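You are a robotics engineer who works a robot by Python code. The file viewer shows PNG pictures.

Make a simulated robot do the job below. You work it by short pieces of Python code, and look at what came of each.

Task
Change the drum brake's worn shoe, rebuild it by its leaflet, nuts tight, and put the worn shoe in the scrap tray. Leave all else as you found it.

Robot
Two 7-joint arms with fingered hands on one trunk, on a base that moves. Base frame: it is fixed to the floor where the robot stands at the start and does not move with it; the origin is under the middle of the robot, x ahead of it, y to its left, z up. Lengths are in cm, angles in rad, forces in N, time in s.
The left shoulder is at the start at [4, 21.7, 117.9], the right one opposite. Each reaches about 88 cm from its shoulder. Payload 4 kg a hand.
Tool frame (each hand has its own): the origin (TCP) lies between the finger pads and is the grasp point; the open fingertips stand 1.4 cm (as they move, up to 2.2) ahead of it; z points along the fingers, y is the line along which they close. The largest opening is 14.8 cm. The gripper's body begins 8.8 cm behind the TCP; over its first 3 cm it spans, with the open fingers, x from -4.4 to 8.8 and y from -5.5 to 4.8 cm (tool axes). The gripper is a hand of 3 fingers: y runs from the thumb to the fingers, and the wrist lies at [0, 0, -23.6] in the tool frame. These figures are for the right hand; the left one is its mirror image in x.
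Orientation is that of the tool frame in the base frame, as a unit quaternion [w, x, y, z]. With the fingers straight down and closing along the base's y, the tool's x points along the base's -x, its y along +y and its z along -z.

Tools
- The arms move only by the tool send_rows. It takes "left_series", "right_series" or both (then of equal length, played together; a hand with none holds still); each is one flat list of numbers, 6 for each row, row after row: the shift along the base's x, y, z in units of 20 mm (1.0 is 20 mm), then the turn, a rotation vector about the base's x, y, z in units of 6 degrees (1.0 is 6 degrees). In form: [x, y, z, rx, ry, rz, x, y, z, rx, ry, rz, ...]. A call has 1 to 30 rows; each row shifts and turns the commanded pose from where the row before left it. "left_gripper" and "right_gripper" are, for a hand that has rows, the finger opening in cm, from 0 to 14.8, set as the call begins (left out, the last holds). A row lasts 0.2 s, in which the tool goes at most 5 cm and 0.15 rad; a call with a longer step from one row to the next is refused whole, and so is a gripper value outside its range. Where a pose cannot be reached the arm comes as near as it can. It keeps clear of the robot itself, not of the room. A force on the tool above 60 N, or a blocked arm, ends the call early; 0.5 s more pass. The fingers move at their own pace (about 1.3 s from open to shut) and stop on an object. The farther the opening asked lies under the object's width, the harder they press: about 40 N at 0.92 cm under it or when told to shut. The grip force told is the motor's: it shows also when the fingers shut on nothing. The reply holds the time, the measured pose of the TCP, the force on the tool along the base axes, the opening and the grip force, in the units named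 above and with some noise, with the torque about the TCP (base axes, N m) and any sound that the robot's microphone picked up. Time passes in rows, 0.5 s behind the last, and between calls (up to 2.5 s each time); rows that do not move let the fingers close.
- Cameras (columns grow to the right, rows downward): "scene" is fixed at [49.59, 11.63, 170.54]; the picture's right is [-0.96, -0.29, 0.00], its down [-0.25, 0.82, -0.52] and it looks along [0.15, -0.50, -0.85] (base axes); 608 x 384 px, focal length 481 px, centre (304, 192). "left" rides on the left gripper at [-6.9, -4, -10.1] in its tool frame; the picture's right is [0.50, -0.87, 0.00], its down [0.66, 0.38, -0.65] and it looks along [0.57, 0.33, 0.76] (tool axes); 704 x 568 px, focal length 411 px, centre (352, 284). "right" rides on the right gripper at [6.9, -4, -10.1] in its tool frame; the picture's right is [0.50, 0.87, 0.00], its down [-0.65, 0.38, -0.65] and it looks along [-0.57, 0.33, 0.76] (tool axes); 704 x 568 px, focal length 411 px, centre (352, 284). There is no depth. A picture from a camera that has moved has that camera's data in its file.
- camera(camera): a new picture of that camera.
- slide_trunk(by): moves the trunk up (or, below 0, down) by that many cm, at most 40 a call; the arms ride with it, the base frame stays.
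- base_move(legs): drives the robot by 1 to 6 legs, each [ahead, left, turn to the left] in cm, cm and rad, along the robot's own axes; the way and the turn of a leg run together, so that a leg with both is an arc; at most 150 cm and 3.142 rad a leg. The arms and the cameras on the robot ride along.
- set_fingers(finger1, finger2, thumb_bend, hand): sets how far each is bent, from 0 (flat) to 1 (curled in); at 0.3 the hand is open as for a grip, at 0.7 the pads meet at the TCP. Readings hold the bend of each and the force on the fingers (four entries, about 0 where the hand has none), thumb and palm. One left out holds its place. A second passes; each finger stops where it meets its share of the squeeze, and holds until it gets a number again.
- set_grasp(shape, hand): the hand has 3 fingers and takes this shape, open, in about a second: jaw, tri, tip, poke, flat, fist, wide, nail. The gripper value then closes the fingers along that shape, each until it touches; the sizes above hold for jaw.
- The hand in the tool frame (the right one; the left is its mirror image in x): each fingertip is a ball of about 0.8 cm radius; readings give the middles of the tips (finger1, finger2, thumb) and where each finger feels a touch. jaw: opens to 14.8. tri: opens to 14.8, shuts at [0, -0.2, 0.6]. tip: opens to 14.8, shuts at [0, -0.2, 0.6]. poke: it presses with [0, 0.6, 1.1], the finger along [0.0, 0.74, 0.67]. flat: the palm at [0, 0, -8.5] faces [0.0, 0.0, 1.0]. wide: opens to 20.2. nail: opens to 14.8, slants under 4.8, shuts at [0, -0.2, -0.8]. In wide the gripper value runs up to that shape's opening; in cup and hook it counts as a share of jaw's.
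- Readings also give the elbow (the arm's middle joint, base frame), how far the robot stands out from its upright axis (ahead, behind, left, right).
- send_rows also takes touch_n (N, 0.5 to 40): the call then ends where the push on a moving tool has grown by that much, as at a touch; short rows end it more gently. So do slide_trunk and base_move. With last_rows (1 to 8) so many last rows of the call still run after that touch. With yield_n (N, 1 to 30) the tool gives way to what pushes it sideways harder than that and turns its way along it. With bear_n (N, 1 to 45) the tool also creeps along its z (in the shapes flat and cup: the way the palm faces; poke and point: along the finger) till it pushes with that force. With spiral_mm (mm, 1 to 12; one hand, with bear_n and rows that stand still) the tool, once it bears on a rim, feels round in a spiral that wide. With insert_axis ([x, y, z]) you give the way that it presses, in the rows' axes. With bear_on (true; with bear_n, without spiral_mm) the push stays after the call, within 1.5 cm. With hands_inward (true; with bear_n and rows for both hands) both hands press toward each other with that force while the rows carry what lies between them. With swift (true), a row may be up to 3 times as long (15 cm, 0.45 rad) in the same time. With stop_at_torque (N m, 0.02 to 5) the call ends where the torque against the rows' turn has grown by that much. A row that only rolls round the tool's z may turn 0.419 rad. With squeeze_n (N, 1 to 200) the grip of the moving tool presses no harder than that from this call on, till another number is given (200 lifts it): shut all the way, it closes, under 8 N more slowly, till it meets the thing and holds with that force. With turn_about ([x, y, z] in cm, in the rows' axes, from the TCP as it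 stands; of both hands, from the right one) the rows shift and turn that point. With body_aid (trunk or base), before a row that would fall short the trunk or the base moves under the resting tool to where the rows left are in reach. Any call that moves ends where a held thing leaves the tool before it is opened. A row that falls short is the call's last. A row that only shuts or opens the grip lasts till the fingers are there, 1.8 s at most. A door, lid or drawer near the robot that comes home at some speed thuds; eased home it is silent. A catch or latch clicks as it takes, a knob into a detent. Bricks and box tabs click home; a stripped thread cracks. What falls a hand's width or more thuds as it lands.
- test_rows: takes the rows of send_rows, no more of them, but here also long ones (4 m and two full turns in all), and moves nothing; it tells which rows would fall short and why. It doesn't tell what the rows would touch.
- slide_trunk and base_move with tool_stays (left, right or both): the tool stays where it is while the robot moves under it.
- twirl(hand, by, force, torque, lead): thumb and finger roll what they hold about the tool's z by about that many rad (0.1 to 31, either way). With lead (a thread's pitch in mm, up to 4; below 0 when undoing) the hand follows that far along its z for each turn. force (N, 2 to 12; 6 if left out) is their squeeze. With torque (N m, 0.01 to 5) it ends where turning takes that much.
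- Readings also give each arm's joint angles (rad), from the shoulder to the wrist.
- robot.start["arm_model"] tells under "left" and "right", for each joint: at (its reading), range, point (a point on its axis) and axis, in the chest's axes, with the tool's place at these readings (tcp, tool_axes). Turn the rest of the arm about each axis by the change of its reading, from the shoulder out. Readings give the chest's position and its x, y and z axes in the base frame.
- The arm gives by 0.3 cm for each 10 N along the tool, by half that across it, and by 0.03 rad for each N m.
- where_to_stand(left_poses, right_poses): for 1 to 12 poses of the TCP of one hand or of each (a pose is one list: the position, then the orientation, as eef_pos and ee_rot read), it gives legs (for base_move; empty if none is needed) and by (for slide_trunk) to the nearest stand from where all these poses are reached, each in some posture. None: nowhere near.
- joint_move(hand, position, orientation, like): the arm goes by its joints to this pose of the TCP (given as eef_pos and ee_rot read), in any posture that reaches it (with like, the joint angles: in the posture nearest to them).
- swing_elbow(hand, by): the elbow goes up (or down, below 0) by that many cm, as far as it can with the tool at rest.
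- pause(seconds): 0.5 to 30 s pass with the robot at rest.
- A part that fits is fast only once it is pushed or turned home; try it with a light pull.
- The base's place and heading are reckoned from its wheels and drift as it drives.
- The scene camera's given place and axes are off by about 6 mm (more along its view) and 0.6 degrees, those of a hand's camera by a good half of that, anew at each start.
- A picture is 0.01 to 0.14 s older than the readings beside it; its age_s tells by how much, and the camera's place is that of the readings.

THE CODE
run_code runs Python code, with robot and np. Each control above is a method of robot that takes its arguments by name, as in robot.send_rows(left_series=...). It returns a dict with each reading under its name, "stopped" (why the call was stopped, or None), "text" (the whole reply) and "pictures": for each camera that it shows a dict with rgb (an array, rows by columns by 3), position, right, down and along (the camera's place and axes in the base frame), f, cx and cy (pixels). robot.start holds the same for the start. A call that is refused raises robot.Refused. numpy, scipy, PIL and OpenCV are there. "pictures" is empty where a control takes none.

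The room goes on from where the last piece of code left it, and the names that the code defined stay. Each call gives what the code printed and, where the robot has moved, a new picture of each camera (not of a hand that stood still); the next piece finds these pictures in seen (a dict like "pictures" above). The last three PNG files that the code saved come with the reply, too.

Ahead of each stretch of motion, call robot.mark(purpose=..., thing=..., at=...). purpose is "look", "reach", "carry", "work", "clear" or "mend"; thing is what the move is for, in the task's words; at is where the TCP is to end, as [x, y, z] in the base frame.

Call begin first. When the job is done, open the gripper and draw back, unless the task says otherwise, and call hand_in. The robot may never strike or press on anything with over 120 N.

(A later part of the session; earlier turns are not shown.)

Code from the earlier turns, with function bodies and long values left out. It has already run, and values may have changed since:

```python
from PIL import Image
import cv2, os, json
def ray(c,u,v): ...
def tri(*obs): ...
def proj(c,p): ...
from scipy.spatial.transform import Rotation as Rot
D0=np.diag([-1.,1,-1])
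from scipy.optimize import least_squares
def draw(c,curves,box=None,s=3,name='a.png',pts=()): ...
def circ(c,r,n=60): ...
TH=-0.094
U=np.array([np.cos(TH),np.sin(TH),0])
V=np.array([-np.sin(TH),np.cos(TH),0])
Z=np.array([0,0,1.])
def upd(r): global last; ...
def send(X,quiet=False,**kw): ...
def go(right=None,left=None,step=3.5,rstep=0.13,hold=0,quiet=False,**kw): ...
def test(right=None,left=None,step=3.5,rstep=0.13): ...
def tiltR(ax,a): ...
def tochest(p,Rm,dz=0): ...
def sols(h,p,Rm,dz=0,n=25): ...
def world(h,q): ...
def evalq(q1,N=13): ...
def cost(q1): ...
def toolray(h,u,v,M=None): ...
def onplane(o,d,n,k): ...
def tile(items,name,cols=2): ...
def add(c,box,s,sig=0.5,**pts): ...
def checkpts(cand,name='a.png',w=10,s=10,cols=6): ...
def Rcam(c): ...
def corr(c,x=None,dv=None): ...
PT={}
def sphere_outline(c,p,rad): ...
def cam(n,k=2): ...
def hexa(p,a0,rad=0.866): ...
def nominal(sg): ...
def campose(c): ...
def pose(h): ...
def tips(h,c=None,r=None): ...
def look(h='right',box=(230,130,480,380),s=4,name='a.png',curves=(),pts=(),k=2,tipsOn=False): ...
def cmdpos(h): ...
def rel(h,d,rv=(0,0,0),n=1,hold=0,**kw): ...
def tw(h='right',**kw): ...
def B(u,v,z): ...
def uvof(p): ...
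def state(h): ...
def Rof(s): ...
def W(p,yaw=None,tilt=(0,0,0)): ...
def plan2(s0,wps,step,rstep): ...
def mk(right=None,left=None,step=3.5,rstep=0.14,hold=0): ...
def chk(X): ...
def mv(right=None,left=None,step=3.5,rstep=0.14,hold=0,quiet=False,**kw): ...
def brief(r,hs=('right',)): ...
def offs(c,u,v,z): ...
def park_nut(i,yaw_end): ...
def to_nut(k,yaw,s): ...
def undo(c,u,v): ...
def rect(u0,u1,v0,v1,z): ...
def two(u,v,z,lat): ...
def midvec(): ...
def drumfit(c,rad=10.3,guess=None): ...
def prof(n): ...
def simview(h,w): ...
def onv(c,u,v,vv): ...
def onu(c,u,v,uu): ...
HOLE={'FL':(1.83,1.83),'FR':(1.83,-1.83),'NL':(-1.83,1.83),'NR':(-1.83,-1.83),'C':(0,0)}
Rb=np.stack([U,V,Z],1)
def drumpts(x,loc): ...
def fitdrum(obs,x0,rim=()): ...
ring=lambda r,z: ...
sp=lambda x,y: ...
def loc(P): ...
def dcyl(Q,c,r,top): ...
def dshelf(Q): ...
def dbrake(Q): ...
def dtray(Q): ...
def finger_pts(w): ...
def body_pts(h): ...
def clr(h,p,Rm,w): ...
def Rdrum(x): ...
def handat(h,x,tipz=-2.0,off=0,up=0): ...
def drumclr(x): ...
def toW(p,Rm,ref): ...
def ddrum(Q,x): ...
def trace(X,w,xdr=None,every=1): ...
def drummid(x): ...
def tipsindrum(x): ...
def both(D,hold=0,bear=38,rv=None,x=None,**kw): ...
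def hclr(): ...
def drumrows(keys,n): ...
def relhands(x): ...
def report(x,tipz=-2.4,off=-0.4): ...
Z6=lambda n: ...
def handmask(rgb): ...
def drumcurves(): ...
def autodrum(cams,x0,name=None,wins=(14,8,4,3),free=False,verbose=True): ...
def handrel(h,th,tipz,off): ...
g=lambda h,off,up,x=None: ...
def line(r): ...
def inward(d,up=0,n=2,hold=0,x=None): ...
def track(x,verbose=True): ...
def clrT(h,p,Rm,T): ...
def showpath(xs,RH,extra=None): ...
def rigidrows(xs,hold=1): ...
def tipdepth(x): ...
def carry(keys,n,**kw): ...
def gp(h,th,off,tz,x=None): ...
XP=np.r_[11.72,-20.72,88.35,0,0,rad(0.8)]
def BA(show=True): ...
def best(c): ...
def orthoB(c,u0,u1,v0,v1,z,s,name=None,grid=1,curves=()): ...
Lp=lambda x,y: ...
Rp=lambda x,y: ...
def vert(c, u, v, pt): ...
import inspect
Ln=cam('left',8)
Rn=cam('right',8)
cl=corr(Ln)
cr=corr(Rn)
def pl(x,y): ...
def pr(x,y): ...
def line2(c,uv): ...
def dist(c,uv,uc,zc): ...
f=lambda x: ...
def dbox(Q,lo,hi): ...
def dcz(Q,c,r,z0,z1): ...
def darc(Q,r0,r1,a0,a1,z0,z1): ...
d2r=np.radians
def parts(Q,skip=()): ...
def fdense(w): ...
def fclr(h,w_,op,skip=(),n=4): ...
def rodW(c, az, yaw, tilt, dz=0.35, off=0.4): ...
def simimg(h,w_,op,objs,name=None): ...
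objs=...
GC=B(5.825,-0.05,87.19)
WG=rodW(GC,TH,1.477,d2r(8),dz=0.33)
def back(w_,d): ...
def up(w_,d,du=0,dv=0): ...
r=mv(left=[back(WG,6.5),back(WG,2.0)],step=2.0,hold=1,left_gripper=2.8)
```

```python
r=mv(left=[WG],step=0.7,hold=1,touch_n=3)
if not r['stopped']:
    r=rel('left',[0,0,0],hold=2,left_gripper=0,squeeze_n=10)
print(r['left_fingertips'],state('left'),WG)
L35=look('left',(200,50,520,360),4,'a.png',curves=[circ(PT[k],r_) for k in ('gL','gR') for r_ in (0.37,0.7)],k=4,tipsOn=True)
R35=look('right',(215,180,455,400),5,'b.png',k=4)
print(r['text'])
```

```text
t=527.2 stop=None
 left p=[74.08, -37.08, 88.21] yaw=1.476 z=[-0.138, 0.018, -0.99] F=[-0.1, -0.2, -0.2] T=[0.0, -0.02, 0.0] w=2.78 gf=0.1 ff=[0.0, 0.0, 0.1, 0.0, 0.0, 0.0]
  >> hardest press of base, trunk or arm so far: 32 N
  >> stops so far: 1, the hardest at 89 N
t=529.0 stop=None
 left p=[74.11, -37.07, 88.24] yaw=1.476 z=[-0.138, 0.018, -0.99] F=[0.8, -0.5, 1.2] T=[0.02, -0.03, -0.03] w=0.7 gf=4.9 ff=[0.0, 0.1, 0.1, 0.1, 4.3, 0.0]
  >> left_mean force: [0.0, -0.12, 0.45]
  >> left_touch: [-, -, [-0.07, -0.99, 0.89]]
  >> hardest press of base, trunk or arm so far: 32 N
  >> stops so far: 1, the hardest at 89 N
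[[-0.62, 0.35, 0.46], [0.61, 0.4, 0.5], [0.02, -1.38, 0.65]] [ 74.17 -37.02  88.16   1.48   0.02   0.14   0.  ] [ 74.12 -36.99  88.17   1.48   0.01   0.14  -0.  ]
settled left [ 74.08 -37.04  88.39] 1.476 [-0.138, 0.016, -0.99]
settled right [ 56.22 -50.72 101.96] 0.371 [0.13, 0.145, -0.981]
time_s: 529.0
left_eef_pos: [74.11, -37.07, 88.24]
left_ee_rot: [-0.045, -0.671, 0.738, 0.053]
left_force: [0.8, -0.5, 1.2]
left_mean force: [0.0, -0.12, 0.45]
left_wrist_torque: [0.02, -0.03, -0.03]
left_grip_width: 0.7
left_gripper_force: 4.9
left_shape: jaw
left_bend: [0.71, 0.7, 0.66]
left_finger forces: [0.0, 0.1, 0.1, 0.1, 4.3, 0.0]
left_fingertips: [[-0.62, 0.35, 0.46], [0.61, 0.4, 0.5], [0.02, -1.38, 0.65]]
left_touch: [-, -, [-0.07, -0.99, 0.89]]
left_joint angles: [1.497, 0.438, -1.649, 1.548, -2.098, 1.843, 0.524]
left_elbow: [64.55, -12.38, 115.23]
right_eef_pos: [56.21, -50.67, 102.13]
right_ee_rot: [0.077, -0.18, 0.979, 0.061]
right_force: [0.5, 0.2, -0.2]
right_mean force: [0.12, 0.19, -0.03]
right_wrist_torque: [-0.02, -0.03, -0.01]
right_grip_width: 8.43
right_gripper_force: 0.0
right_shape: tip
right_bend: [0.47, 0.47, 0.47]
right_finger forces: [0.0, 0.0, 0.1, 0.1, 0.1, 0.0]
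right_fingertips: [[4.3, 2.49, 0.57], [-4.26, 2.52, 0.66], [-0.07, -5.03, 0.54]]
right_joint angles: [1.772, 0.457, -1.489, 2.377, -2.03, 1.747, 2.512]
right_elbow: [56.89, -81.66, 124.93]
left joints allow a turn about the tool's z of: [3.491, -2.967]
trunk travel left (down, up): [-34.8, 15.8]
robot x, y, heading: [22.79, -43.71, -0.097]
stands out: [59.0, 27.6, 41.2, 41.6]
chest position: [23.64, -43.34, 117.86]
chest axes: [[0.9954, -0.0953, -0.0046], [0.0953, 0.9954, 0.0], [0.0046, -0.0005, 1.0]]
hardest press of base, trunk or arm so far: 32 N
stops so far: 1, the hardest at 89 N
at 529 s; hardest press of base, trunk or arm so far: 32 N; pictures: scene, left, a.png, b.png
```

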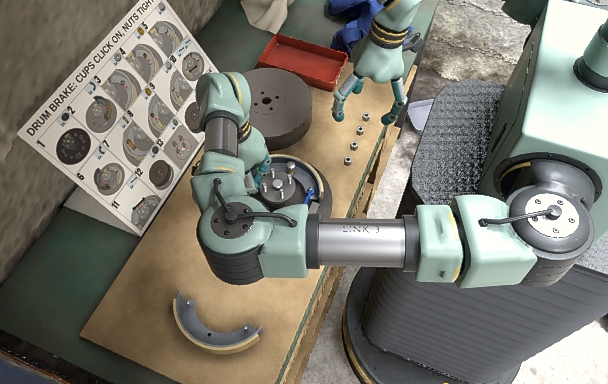

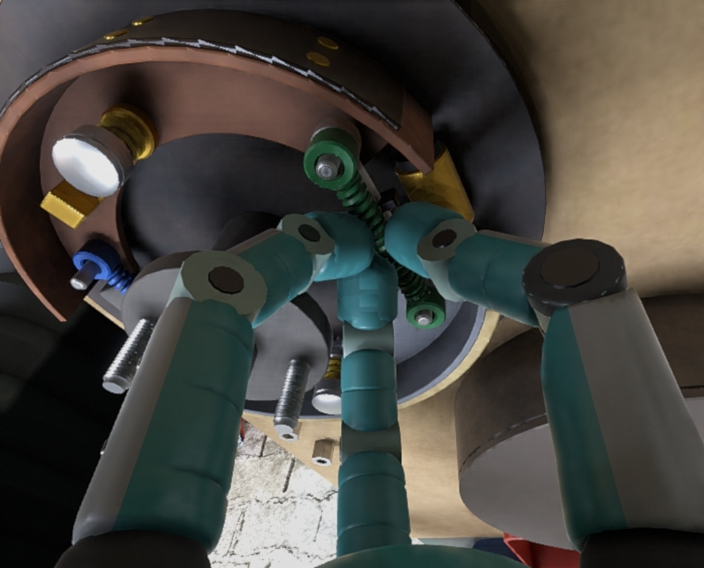

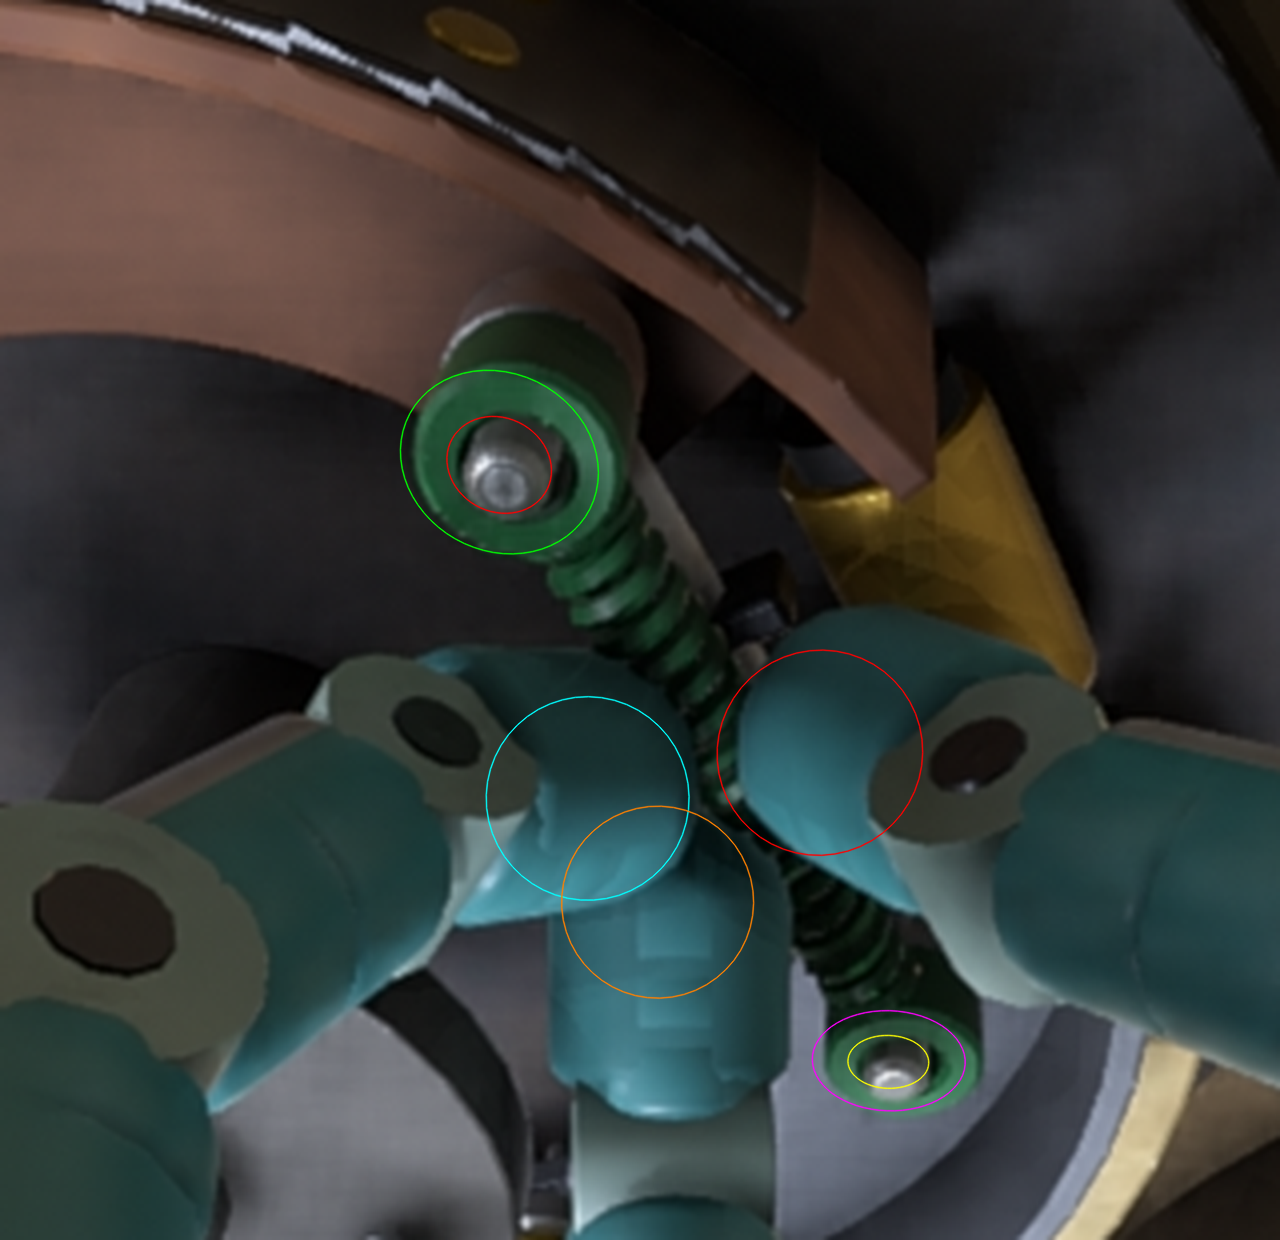

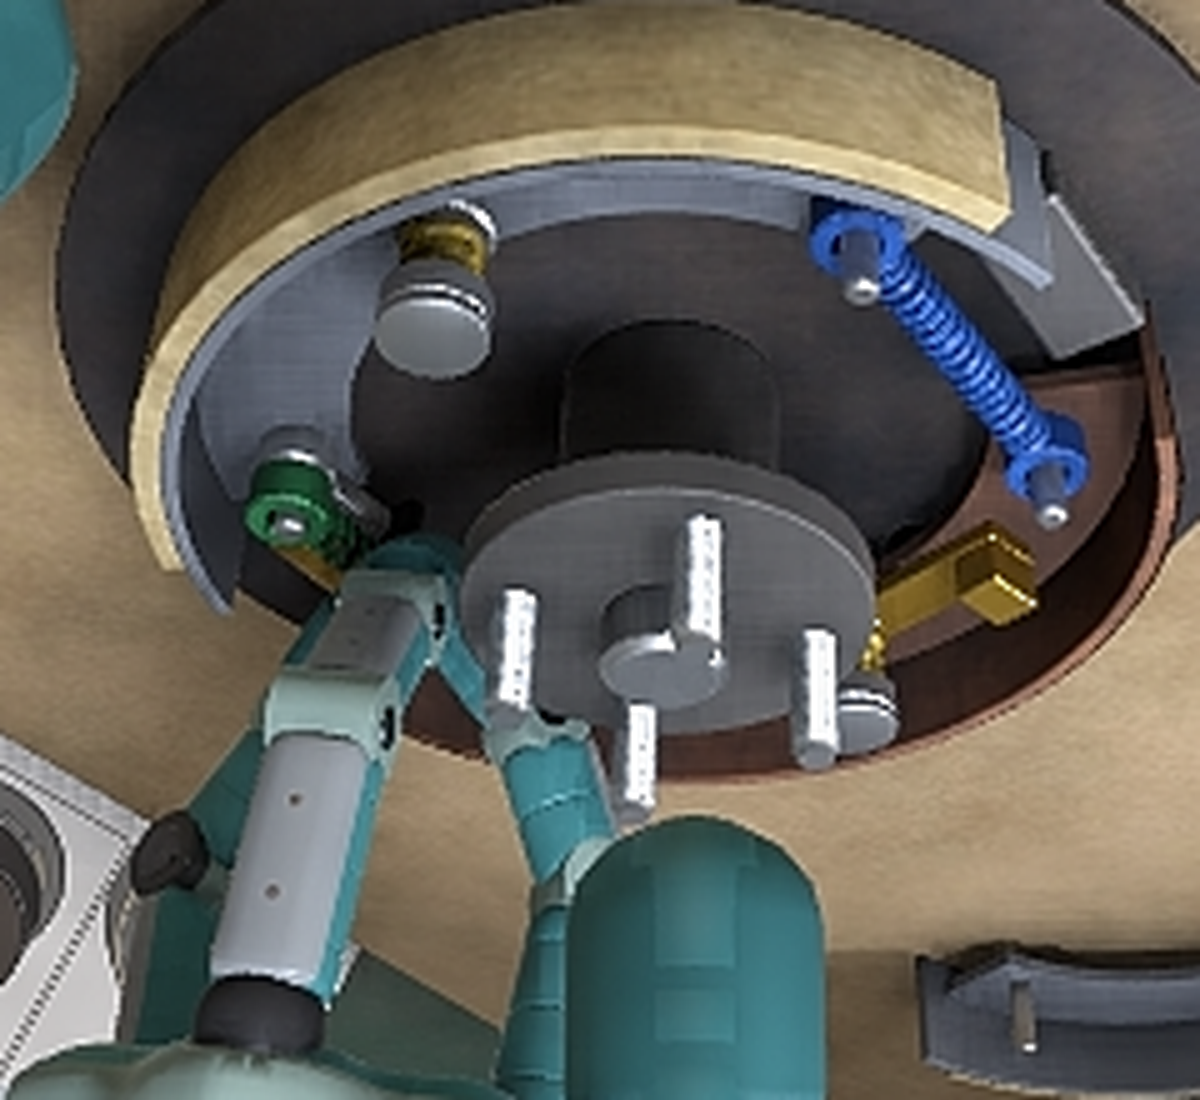

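```python
def fr(r,h='left'):
    print('t',r['time_s'],'p',uvof(r[h+'_eef_pos']).round(2),'Fm',(Rb.T@np.array(r.get(h+'_mean force',r[h+'_force']))).round(1),'w',r[h+'_grip_width'],'gf',r[h+'_gripper_force'],'ff',r[h+'_finger forces'],'tips',r[h+'_fingertips'],'touch',r.get(h+'_touch'),r['stopped'] or '',*[l for l in r['text'].split('\n') if 'sound' in l or 'heard' in l])
for i in range(2):
    r=upd(robot.pause(seconds=0.5));fr(r)
p,Rm=campose(L35);print(Rm.T@(B(5.85,-0.05,87.19)-p))
```

```text
t 529.5 p [ 5.51 -0.12 88.26] Fm [0.3 0.2 1.2] w 0.69 gf 4.8 ff [0.1, 0.0, 0.0, 0.1, 4.5, 0.0] tips [[-0.62, 0.35, 0.46], [0.61, 0.4, 0.5], [0.02, -1.38, 0.65]] touch [None, None, [0.04, -0.83, 0.9]] 
t 530.0 p [ 5.51 -0.12 88.25] Fm [-0.1 -0.4  1.7] w 0.69 gf 4.6 ff [0.0, 0.1, 0.0, 0.1, 4.6, 0.0] tips [[-0.62, 0.35, 0.46], [0.61, 0.4, 0.5], [0.02, -1.38, 0.65]] touch [None, None, [0.04, -0.84, 0.86]] 
[-0.05 -0.53  1.14]
at 530 s; hardest press of base, trunk or arm so far: 32 N; pictures: scene
```

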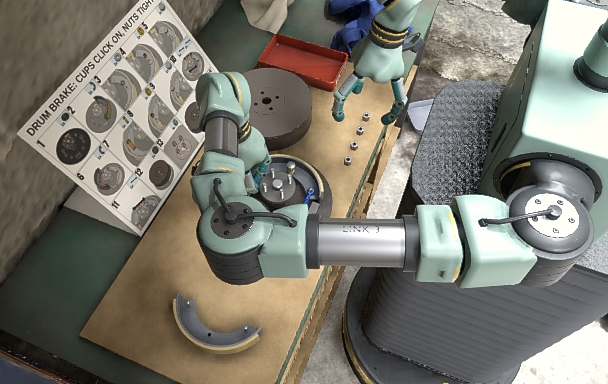

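```python
robot.mark(purpose='work',thing='green return spring',at=(WG[:3]+Z*0.7).tolist())
r=rel('left',[0,0,0.7],n=2,hold=2,quiet=True);fr(r)
L36=look('left',(200,50,520,360),4,'a.png',k=4)
R36=look('right',(235,195,355,320),9,'b.png',k=4)
```

```text
t 530.9 p [ 5.67 -0.06 88.99] Fm [-0.2 -0.3  0.1] w 0.66 gf 4.9 ff [0.0, 0.1, 0.1, 0.0, 4.1, 0.0] tips [[-0.62, 0.35, 0.46], [0.61, 0.4, 0.5], [0.01, -1.33, 0.48]] touch [None, None, [0.02, -0.74, 0.88]] 
settled left [ 74.06 -36.99  89.06] 1.474 [-0.139, 0.016, -0.99]
settled right [ 56.22 -50.71 101.96] 0.371 [0.13, 0.145, -0.981]
at 531 s; hardest press of base, trunk or arm so far: 32 N; pictures: scene, left, a.png, b.png
```

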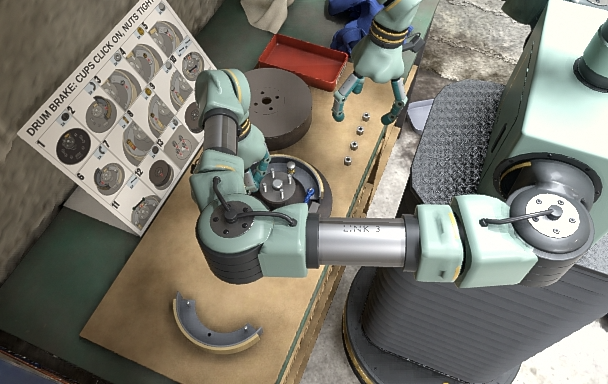

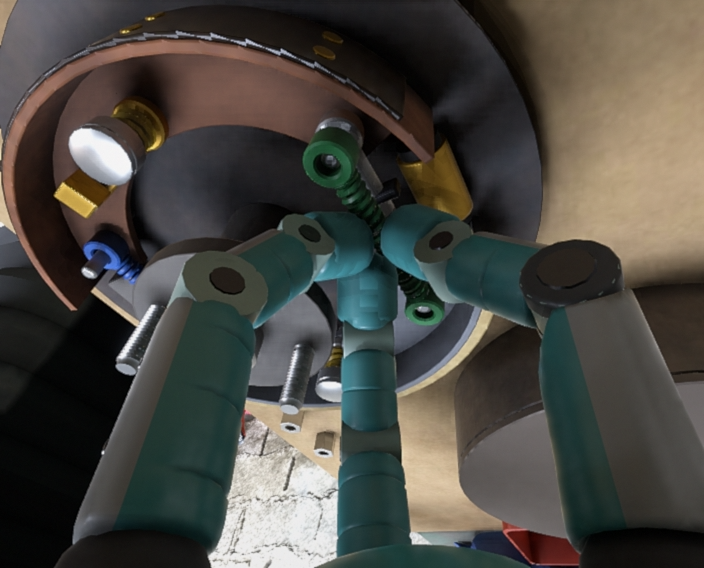

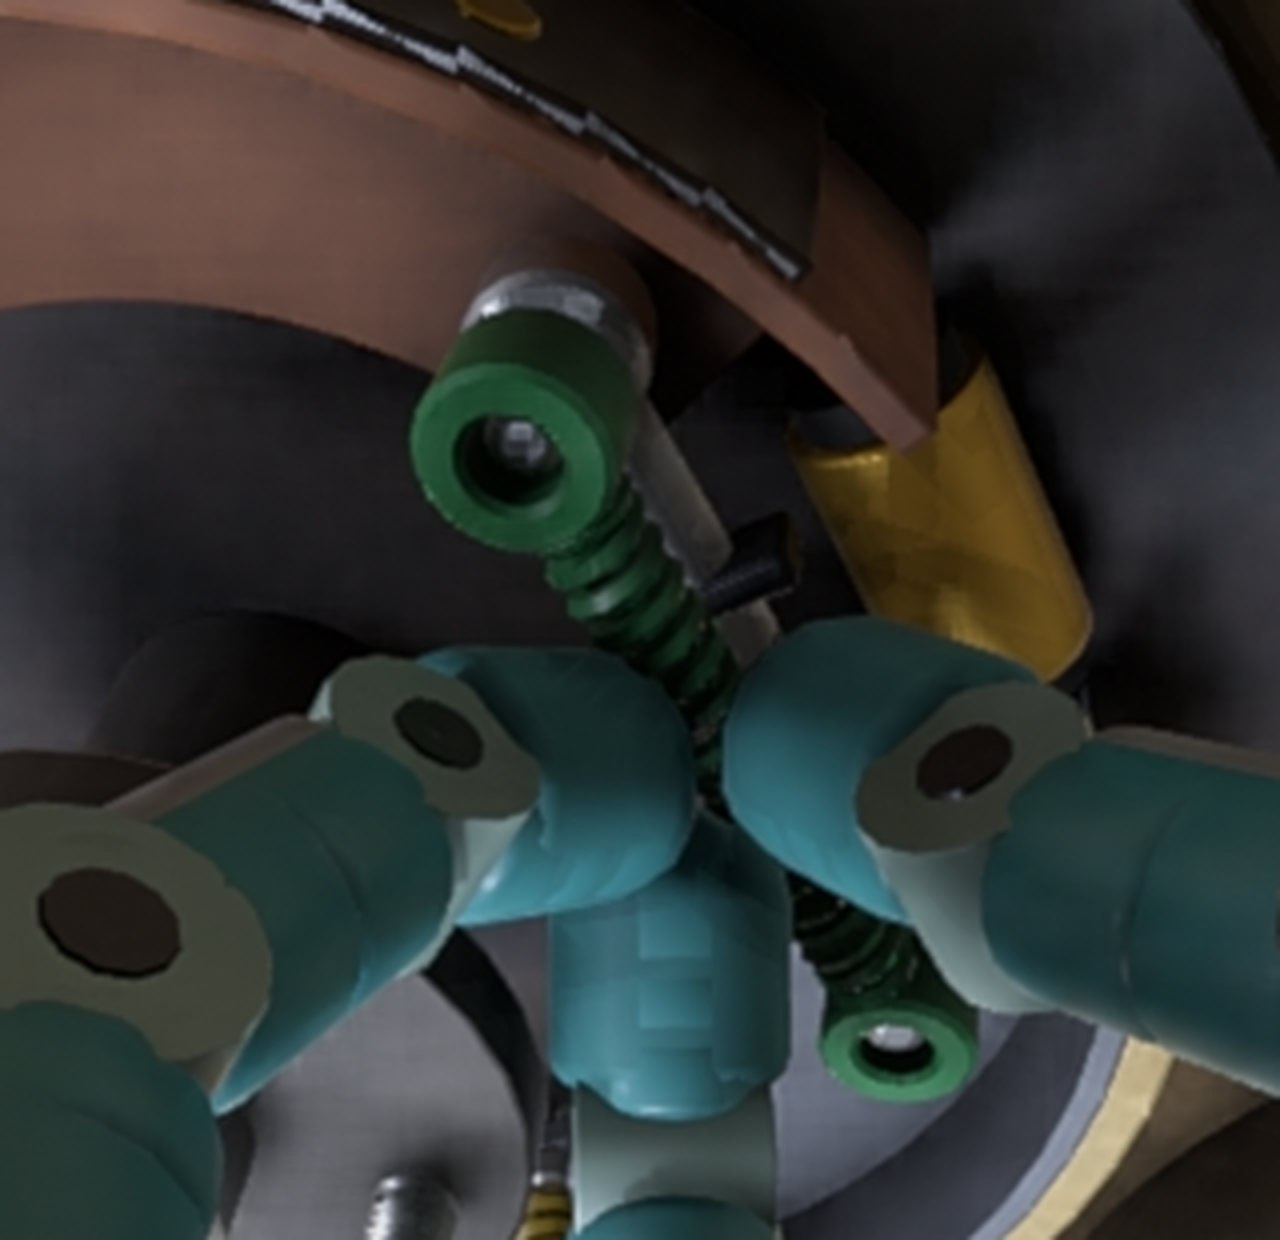

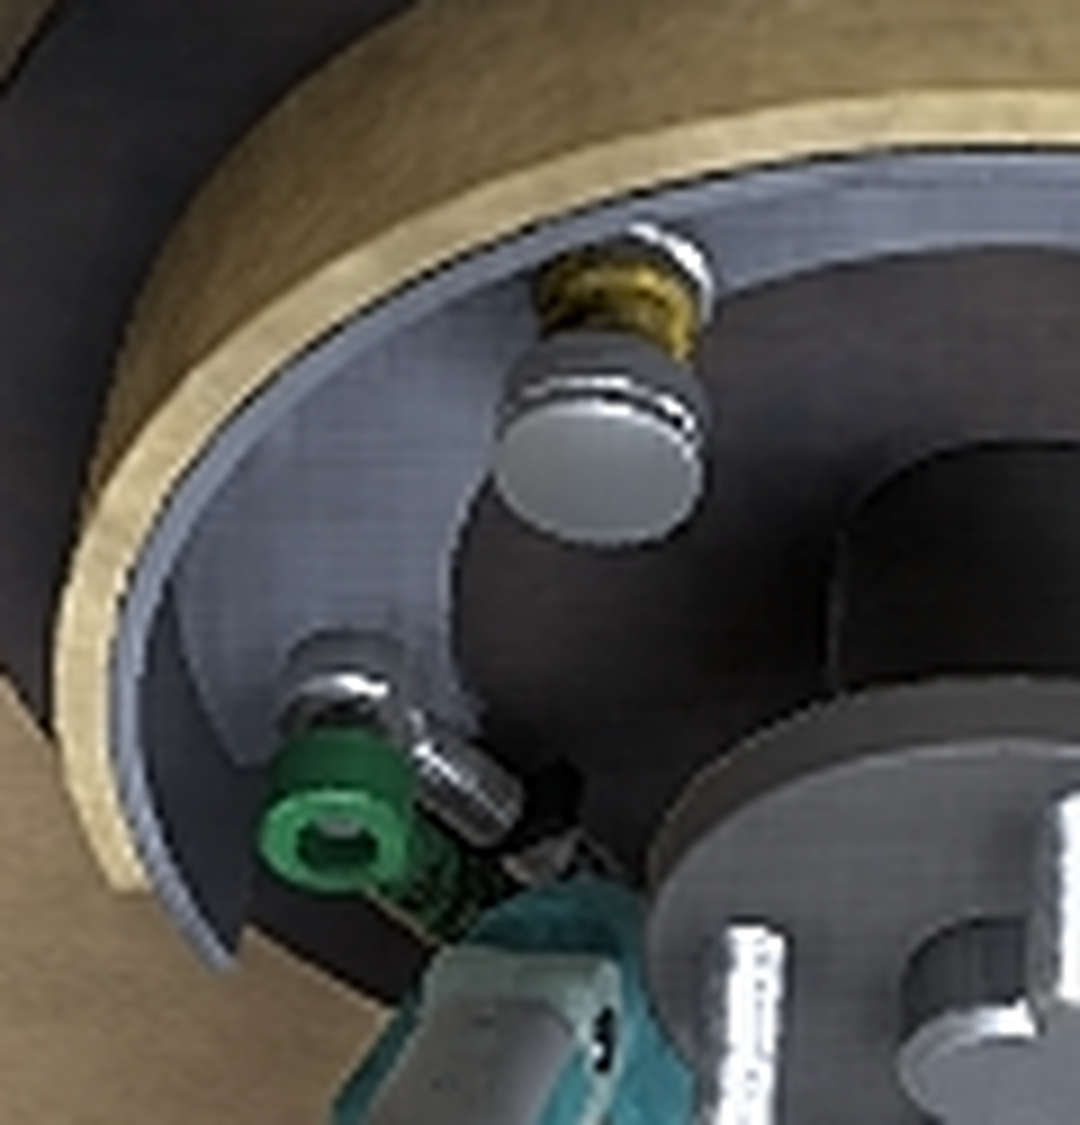

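```python
L37=cam('left',4)
def shift(c0,c1,x,y,r=14,s=6):
    g=lambda c:cv2.resize(np.asarray(c['rgb'],np.float32),None,fx=4,fy=4,interpolation=cv2.INTER_CUBIC)
    a,b=g(c0),g(c1);T=a[4*(y-r):4*(y+r),4*(x-r):4*(x+r)];S=b[4*(y-r-s):4*(y+r+s),4*(x-r-s):4*(x+r+s)]
    m=cv2.matchTemplate(S,T,cv2.TM_CCOEFF_NORMED);j,i=np.unravel_index(m.argmax(),m.shape);return (i/4-s,j/4-s,round(float(m.max()),3))
print(shift(L36,L37,328,164,22),shift(L36,L37,424,313,16),shift(L36,L37,440,240,16))
print(state('left'))
Ob=orthoB(corr(cam('scene',4)),-15,24,8,40,83.6,25,'a.png',grid=2)
```

```text
(np.float64(0.0), np.float64(0.0), 1.0) (np.float64(0.0), np.float64(0.0), 1.0) (np.float64(0.0), np.float64(0.0), 0.999)
[ 74.14 -37.02  88.84   1.47   0.02   0.14   0.  ]
at 531 s; hardest press of base, trunk or arm so far: 32 N; pictures: scene, a.png
```

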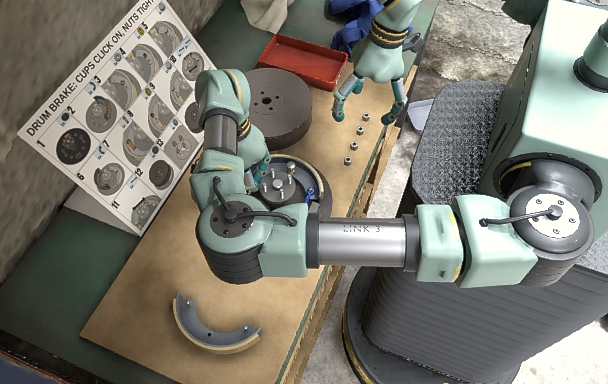

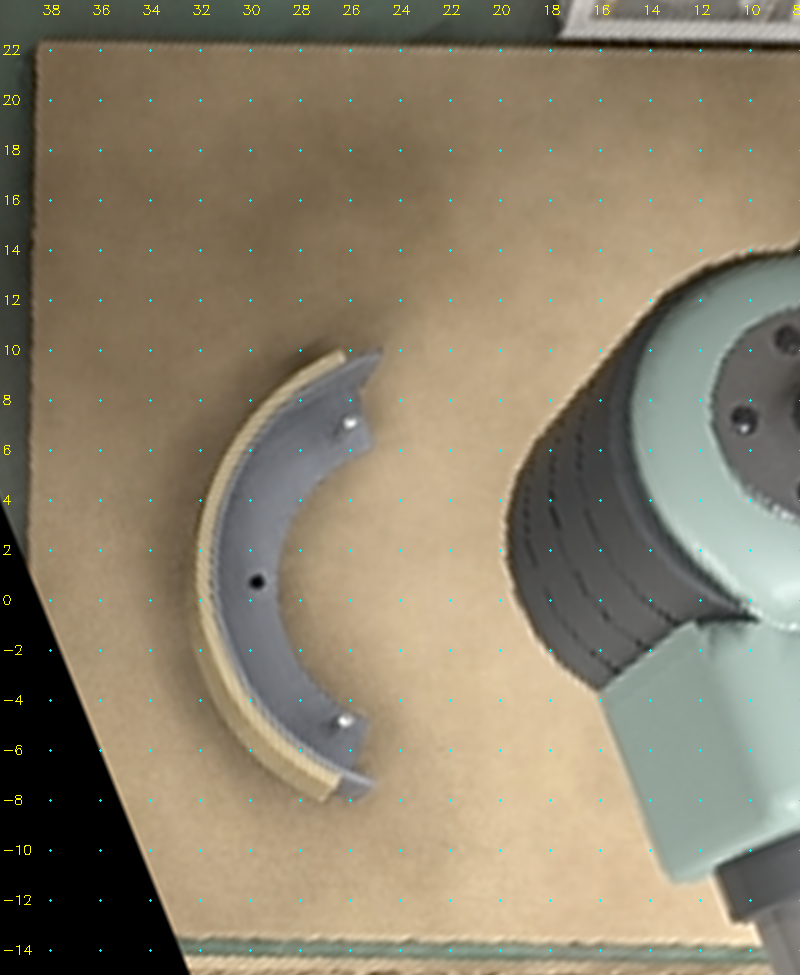

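```python
def at(w_,u,v,z):
    x=w_.copy();x[:3]=B(u,v,z);return x
def pathclr(h,X,op,skip=()):
    s=state(h);p=s[:3].copy();Rm=Rof(s);res={};A=np.r_[fdense(op),body_pts(h)]
    for i,a_ in enumerate(X[h]):
        for k in range(4):
            p=p+a_[:3]/2;Rm=Rot.from_rotvec(a_[3:]*np.radians(1.5)).as_matrix()@Rm
            Q=loc(p+A[:,:3]@Rm.T);D=parts(Q,skip);D['shelf']=dshelf(Q);D['drum']=ddrum(Q,XP)
            for n_,v in D.items():
                m=float((v-A[:,3]).min())
                if n_ not in res or m<res[n_][0]: res[n_]=(round(m,2),i)
    print(len(X[h]),'rows',sorted(res.items(),key=lambda kv:kv[1])[:4])
s0=state('left')
WGp=at(WG,12.6,16.2,84.85)
robot.mark(purpose='carry',thing='green return spring',at=WGp[:3].tolist())
wp=[up(s0,1.0),up(s0,2.6,0.6,0.3),at(WG,8.6,5.5,92.0),at(WG,12.0,14,89.5),up(WGp,0.9)]
X=mk(left=wp,step=1.6,hold=1);pathclr('left',X,0.6);print(chk(X)[:60])
r=send(X,True);fr(r)
L38=look('left',(200,50,520,360),3,'a.png',k=2)
print(shift(L36,L38,328,164,16),shift(L36,L38,424,313,10))
```

```text
19 rows [('flange', (0.28, 0)), ('rimL', (1.2, 0)), ('pins', (1.21, 0)), ('studs', (1.23, 1))]
every row is in reach
left fingertips at the last pose, as n
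t 532.3 p [ 5.75  0.01 90.76] Fm [-0.1  0.2  0.2] w 0.0 gf 4.7 ff [0.1, 0.0, 0.0, 0.1, 0.0, 0.0] tips [[-0.65, 0.28, 0.66], [0.59, 0.28, 0.84], [0.01, -0.84, 0.69]] touch None stopped in row 6 (left hand): the held thing left the tool; the commanded pose is now the measured one
settled left [ 74.41 -36.94  90.78] 1.475 [-0.138, 0.018, -0.99]
(np.float64(-1.5), np.float64(-3.75), 0.463) (np.float64(6.0), np.float64(-6.0), 0.357)
at 532 s; hardest press of base, trunk or arm so far: 32 N; pictures: scene, left, a.png
```

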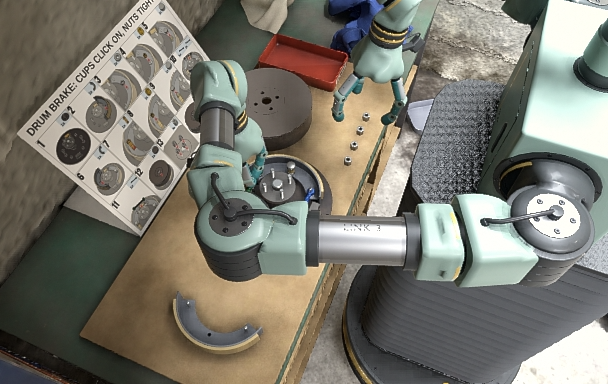

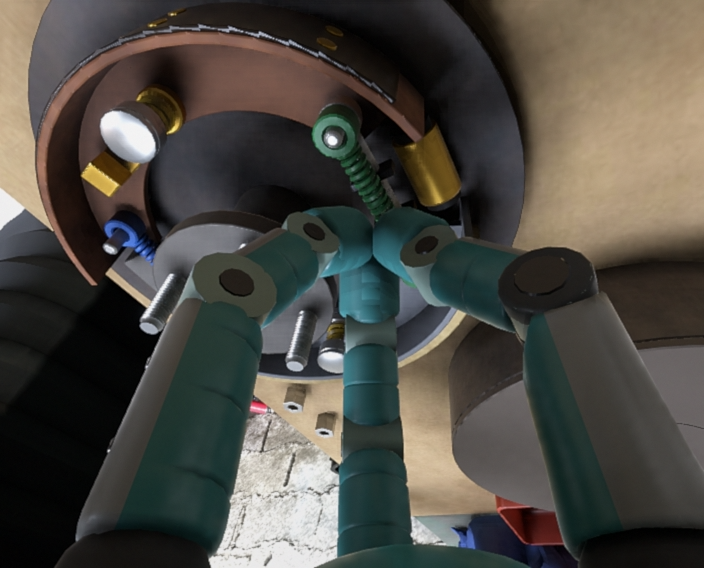

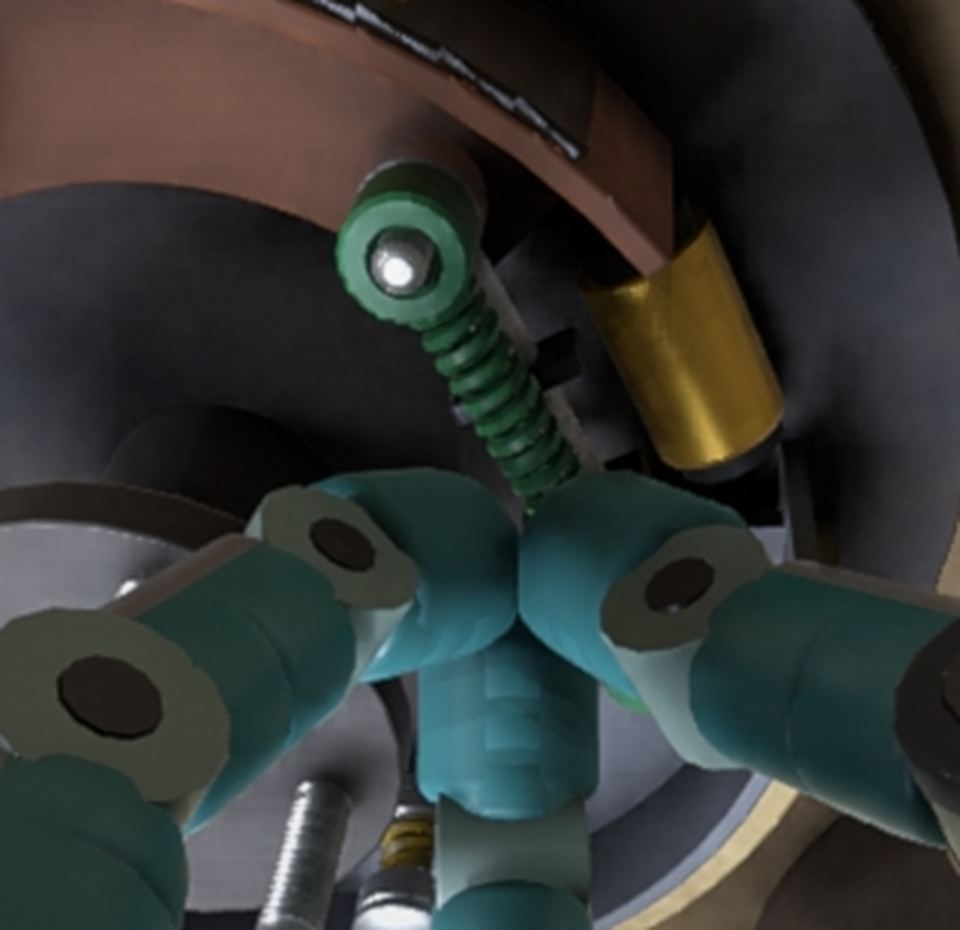

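```python
def rodW(c,az,yaw,tilt,zt_=0.6,off=0.33):
    # rod centre c lies at tool z=zt_, 'off' toward the single finger
    e=np.array([np.cos(az),np.sin(az),0]);tv=np.cross(Z,e)*tilt
    w_=W(c,yaw,tv);Rm=Rof(w_);et=Rot.from_rotvec(tv).apply(e)
    w_[:3]=c-et*off-Rm[:,2]*zt_
    return w_
WG=rodW(GC,TH,1.477,d2r(3),0.55,0.31)
print(uvof(WG[:3]),[fclr('left',back(WG,d),2.3) for d in (0,1,2)])
robot.mark(purpose='mend',thing='green return spring',at=WG[:3].tolist())
r=mv(left=[back(WG,1.6),WG],step=0.7,hold=1,touch_n=3,left_gripper=2.3,quiet=True);fr(r)
if not r['stopped']:
    r=rel('left',[0,0,0],hold=2,left_gripper=0,squeeze_n=10,quiet=True);fr(r)
L39=look('left',(200,50,520,360),4,'a.png',k=4,tipsOn=True)
```

```text
[ 5.54 -0.05 87.76] [[('wcyl', 0.05), ('flange', 0.22), ('webL', 0.52), ('webR', 0.52)], [('flange', 0.21), ('pins', 0.76), ('rimL', 0.93), ('studs', 0.99)], [('flange', 0.3), ('studs', 1.04), ('pins', 1.22), ('rimL', 1.22)]]
t 534.1 p [ 5.45 -0.05 87.8 ] Fm [-0.2 -1.  -0.3] w 2.31 gf 0.2 ff [0.1, 0.1, 0.0, 0.1, 0.0, 0.1] tips [[-1.69, 1.02, 0.59], [1.58, 1.03, 0.49], [-0.04, -1.95, 0.52]] touch None 
t 535.5 p [ 5.44 -0.1  87.81] Fm [-1.   0.3  1.4] w 1.07 gf 9.6 ff [9.0, 6.1, 0.1, 0.1, 7.2, 0.0] tips [[-0.84, 0.62, 0.58], [0.41, 0.36, 0.27], [0.01, -1.17, 0.36]] touch [[-0.69, 0.33, 1.24], [0.18, 0.04, 0.44], [-0.2, -1.12, 0.78]] 
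settled left [ 73.92 -36.97  87.85] 1.474 [-0.057, 0.002, -0.998]
at 536 s; hardest press of base, trunk or arm so far: 32 N; pictures: scene, left, a.png
```

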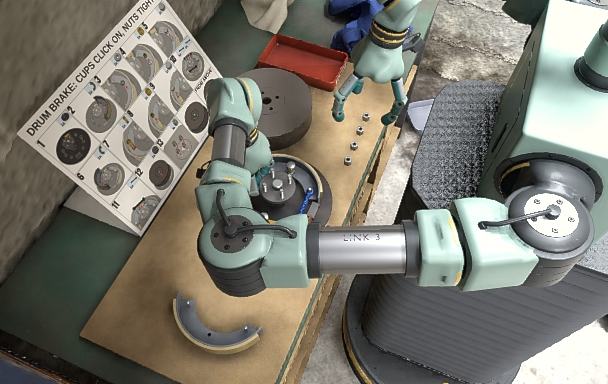

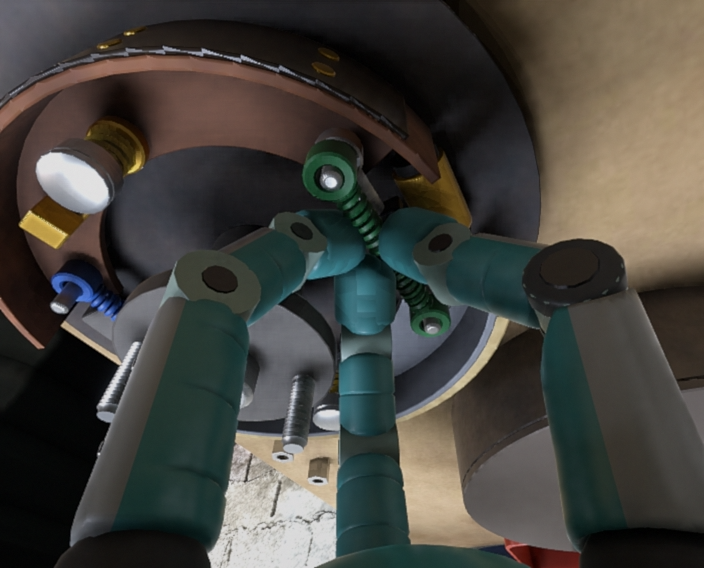

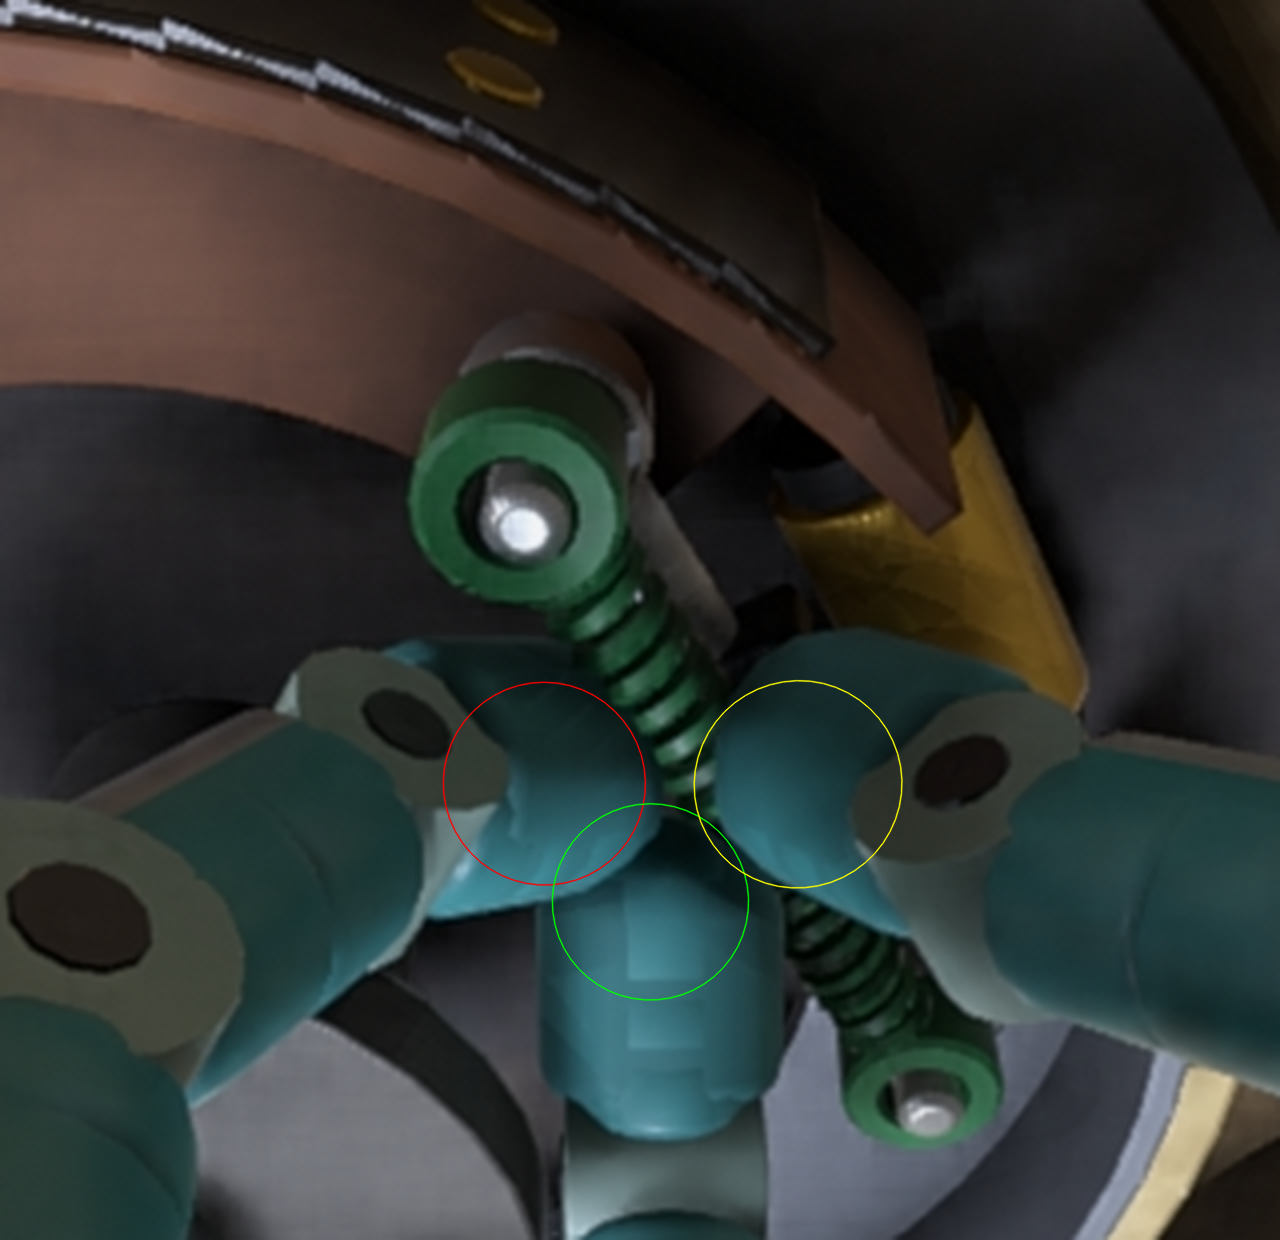

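```python
robot.mark(purpose='work',thing='green return spring',at=(WG[:3]+Z*0.7).tolist())
r=rel('left',[0,0,0.7],n=2,hold=3,quiet=True,squeeze_n=6);fr(r)
L40=look('left',(200,50,520,360),4,'a.png',k=4)
R40=look('right',(235,195,355,320),9,'b.png',k=4)
```

```text
t 536.8 p [ 5.51 -0.09 88.5 ] Fm [-0.7  0.7 -0.4] w 0.91 gf 4.2 ff [0.0, 0.0, 0.1, 0.0, 1.3, 0.0] tips [[-0.63, 0.38, 0.45], [0.71, 0.38, 0.42], [0.07, -0.97, 0.45]] touch [None, None, [0.0, -0.75, 0.79]] 
settled left [ 74.1  -36.95  88.6 ] 1.474 [-0.053, 0.001, -0.999]
settled right [ 56.22 -50.7  101.96] 0.371 [0.13, 0.144, -0.981]
at 537 s; hardest press of base, trunk or arm so far: 32 N; pictures: scene, left, a.png, b.png
```

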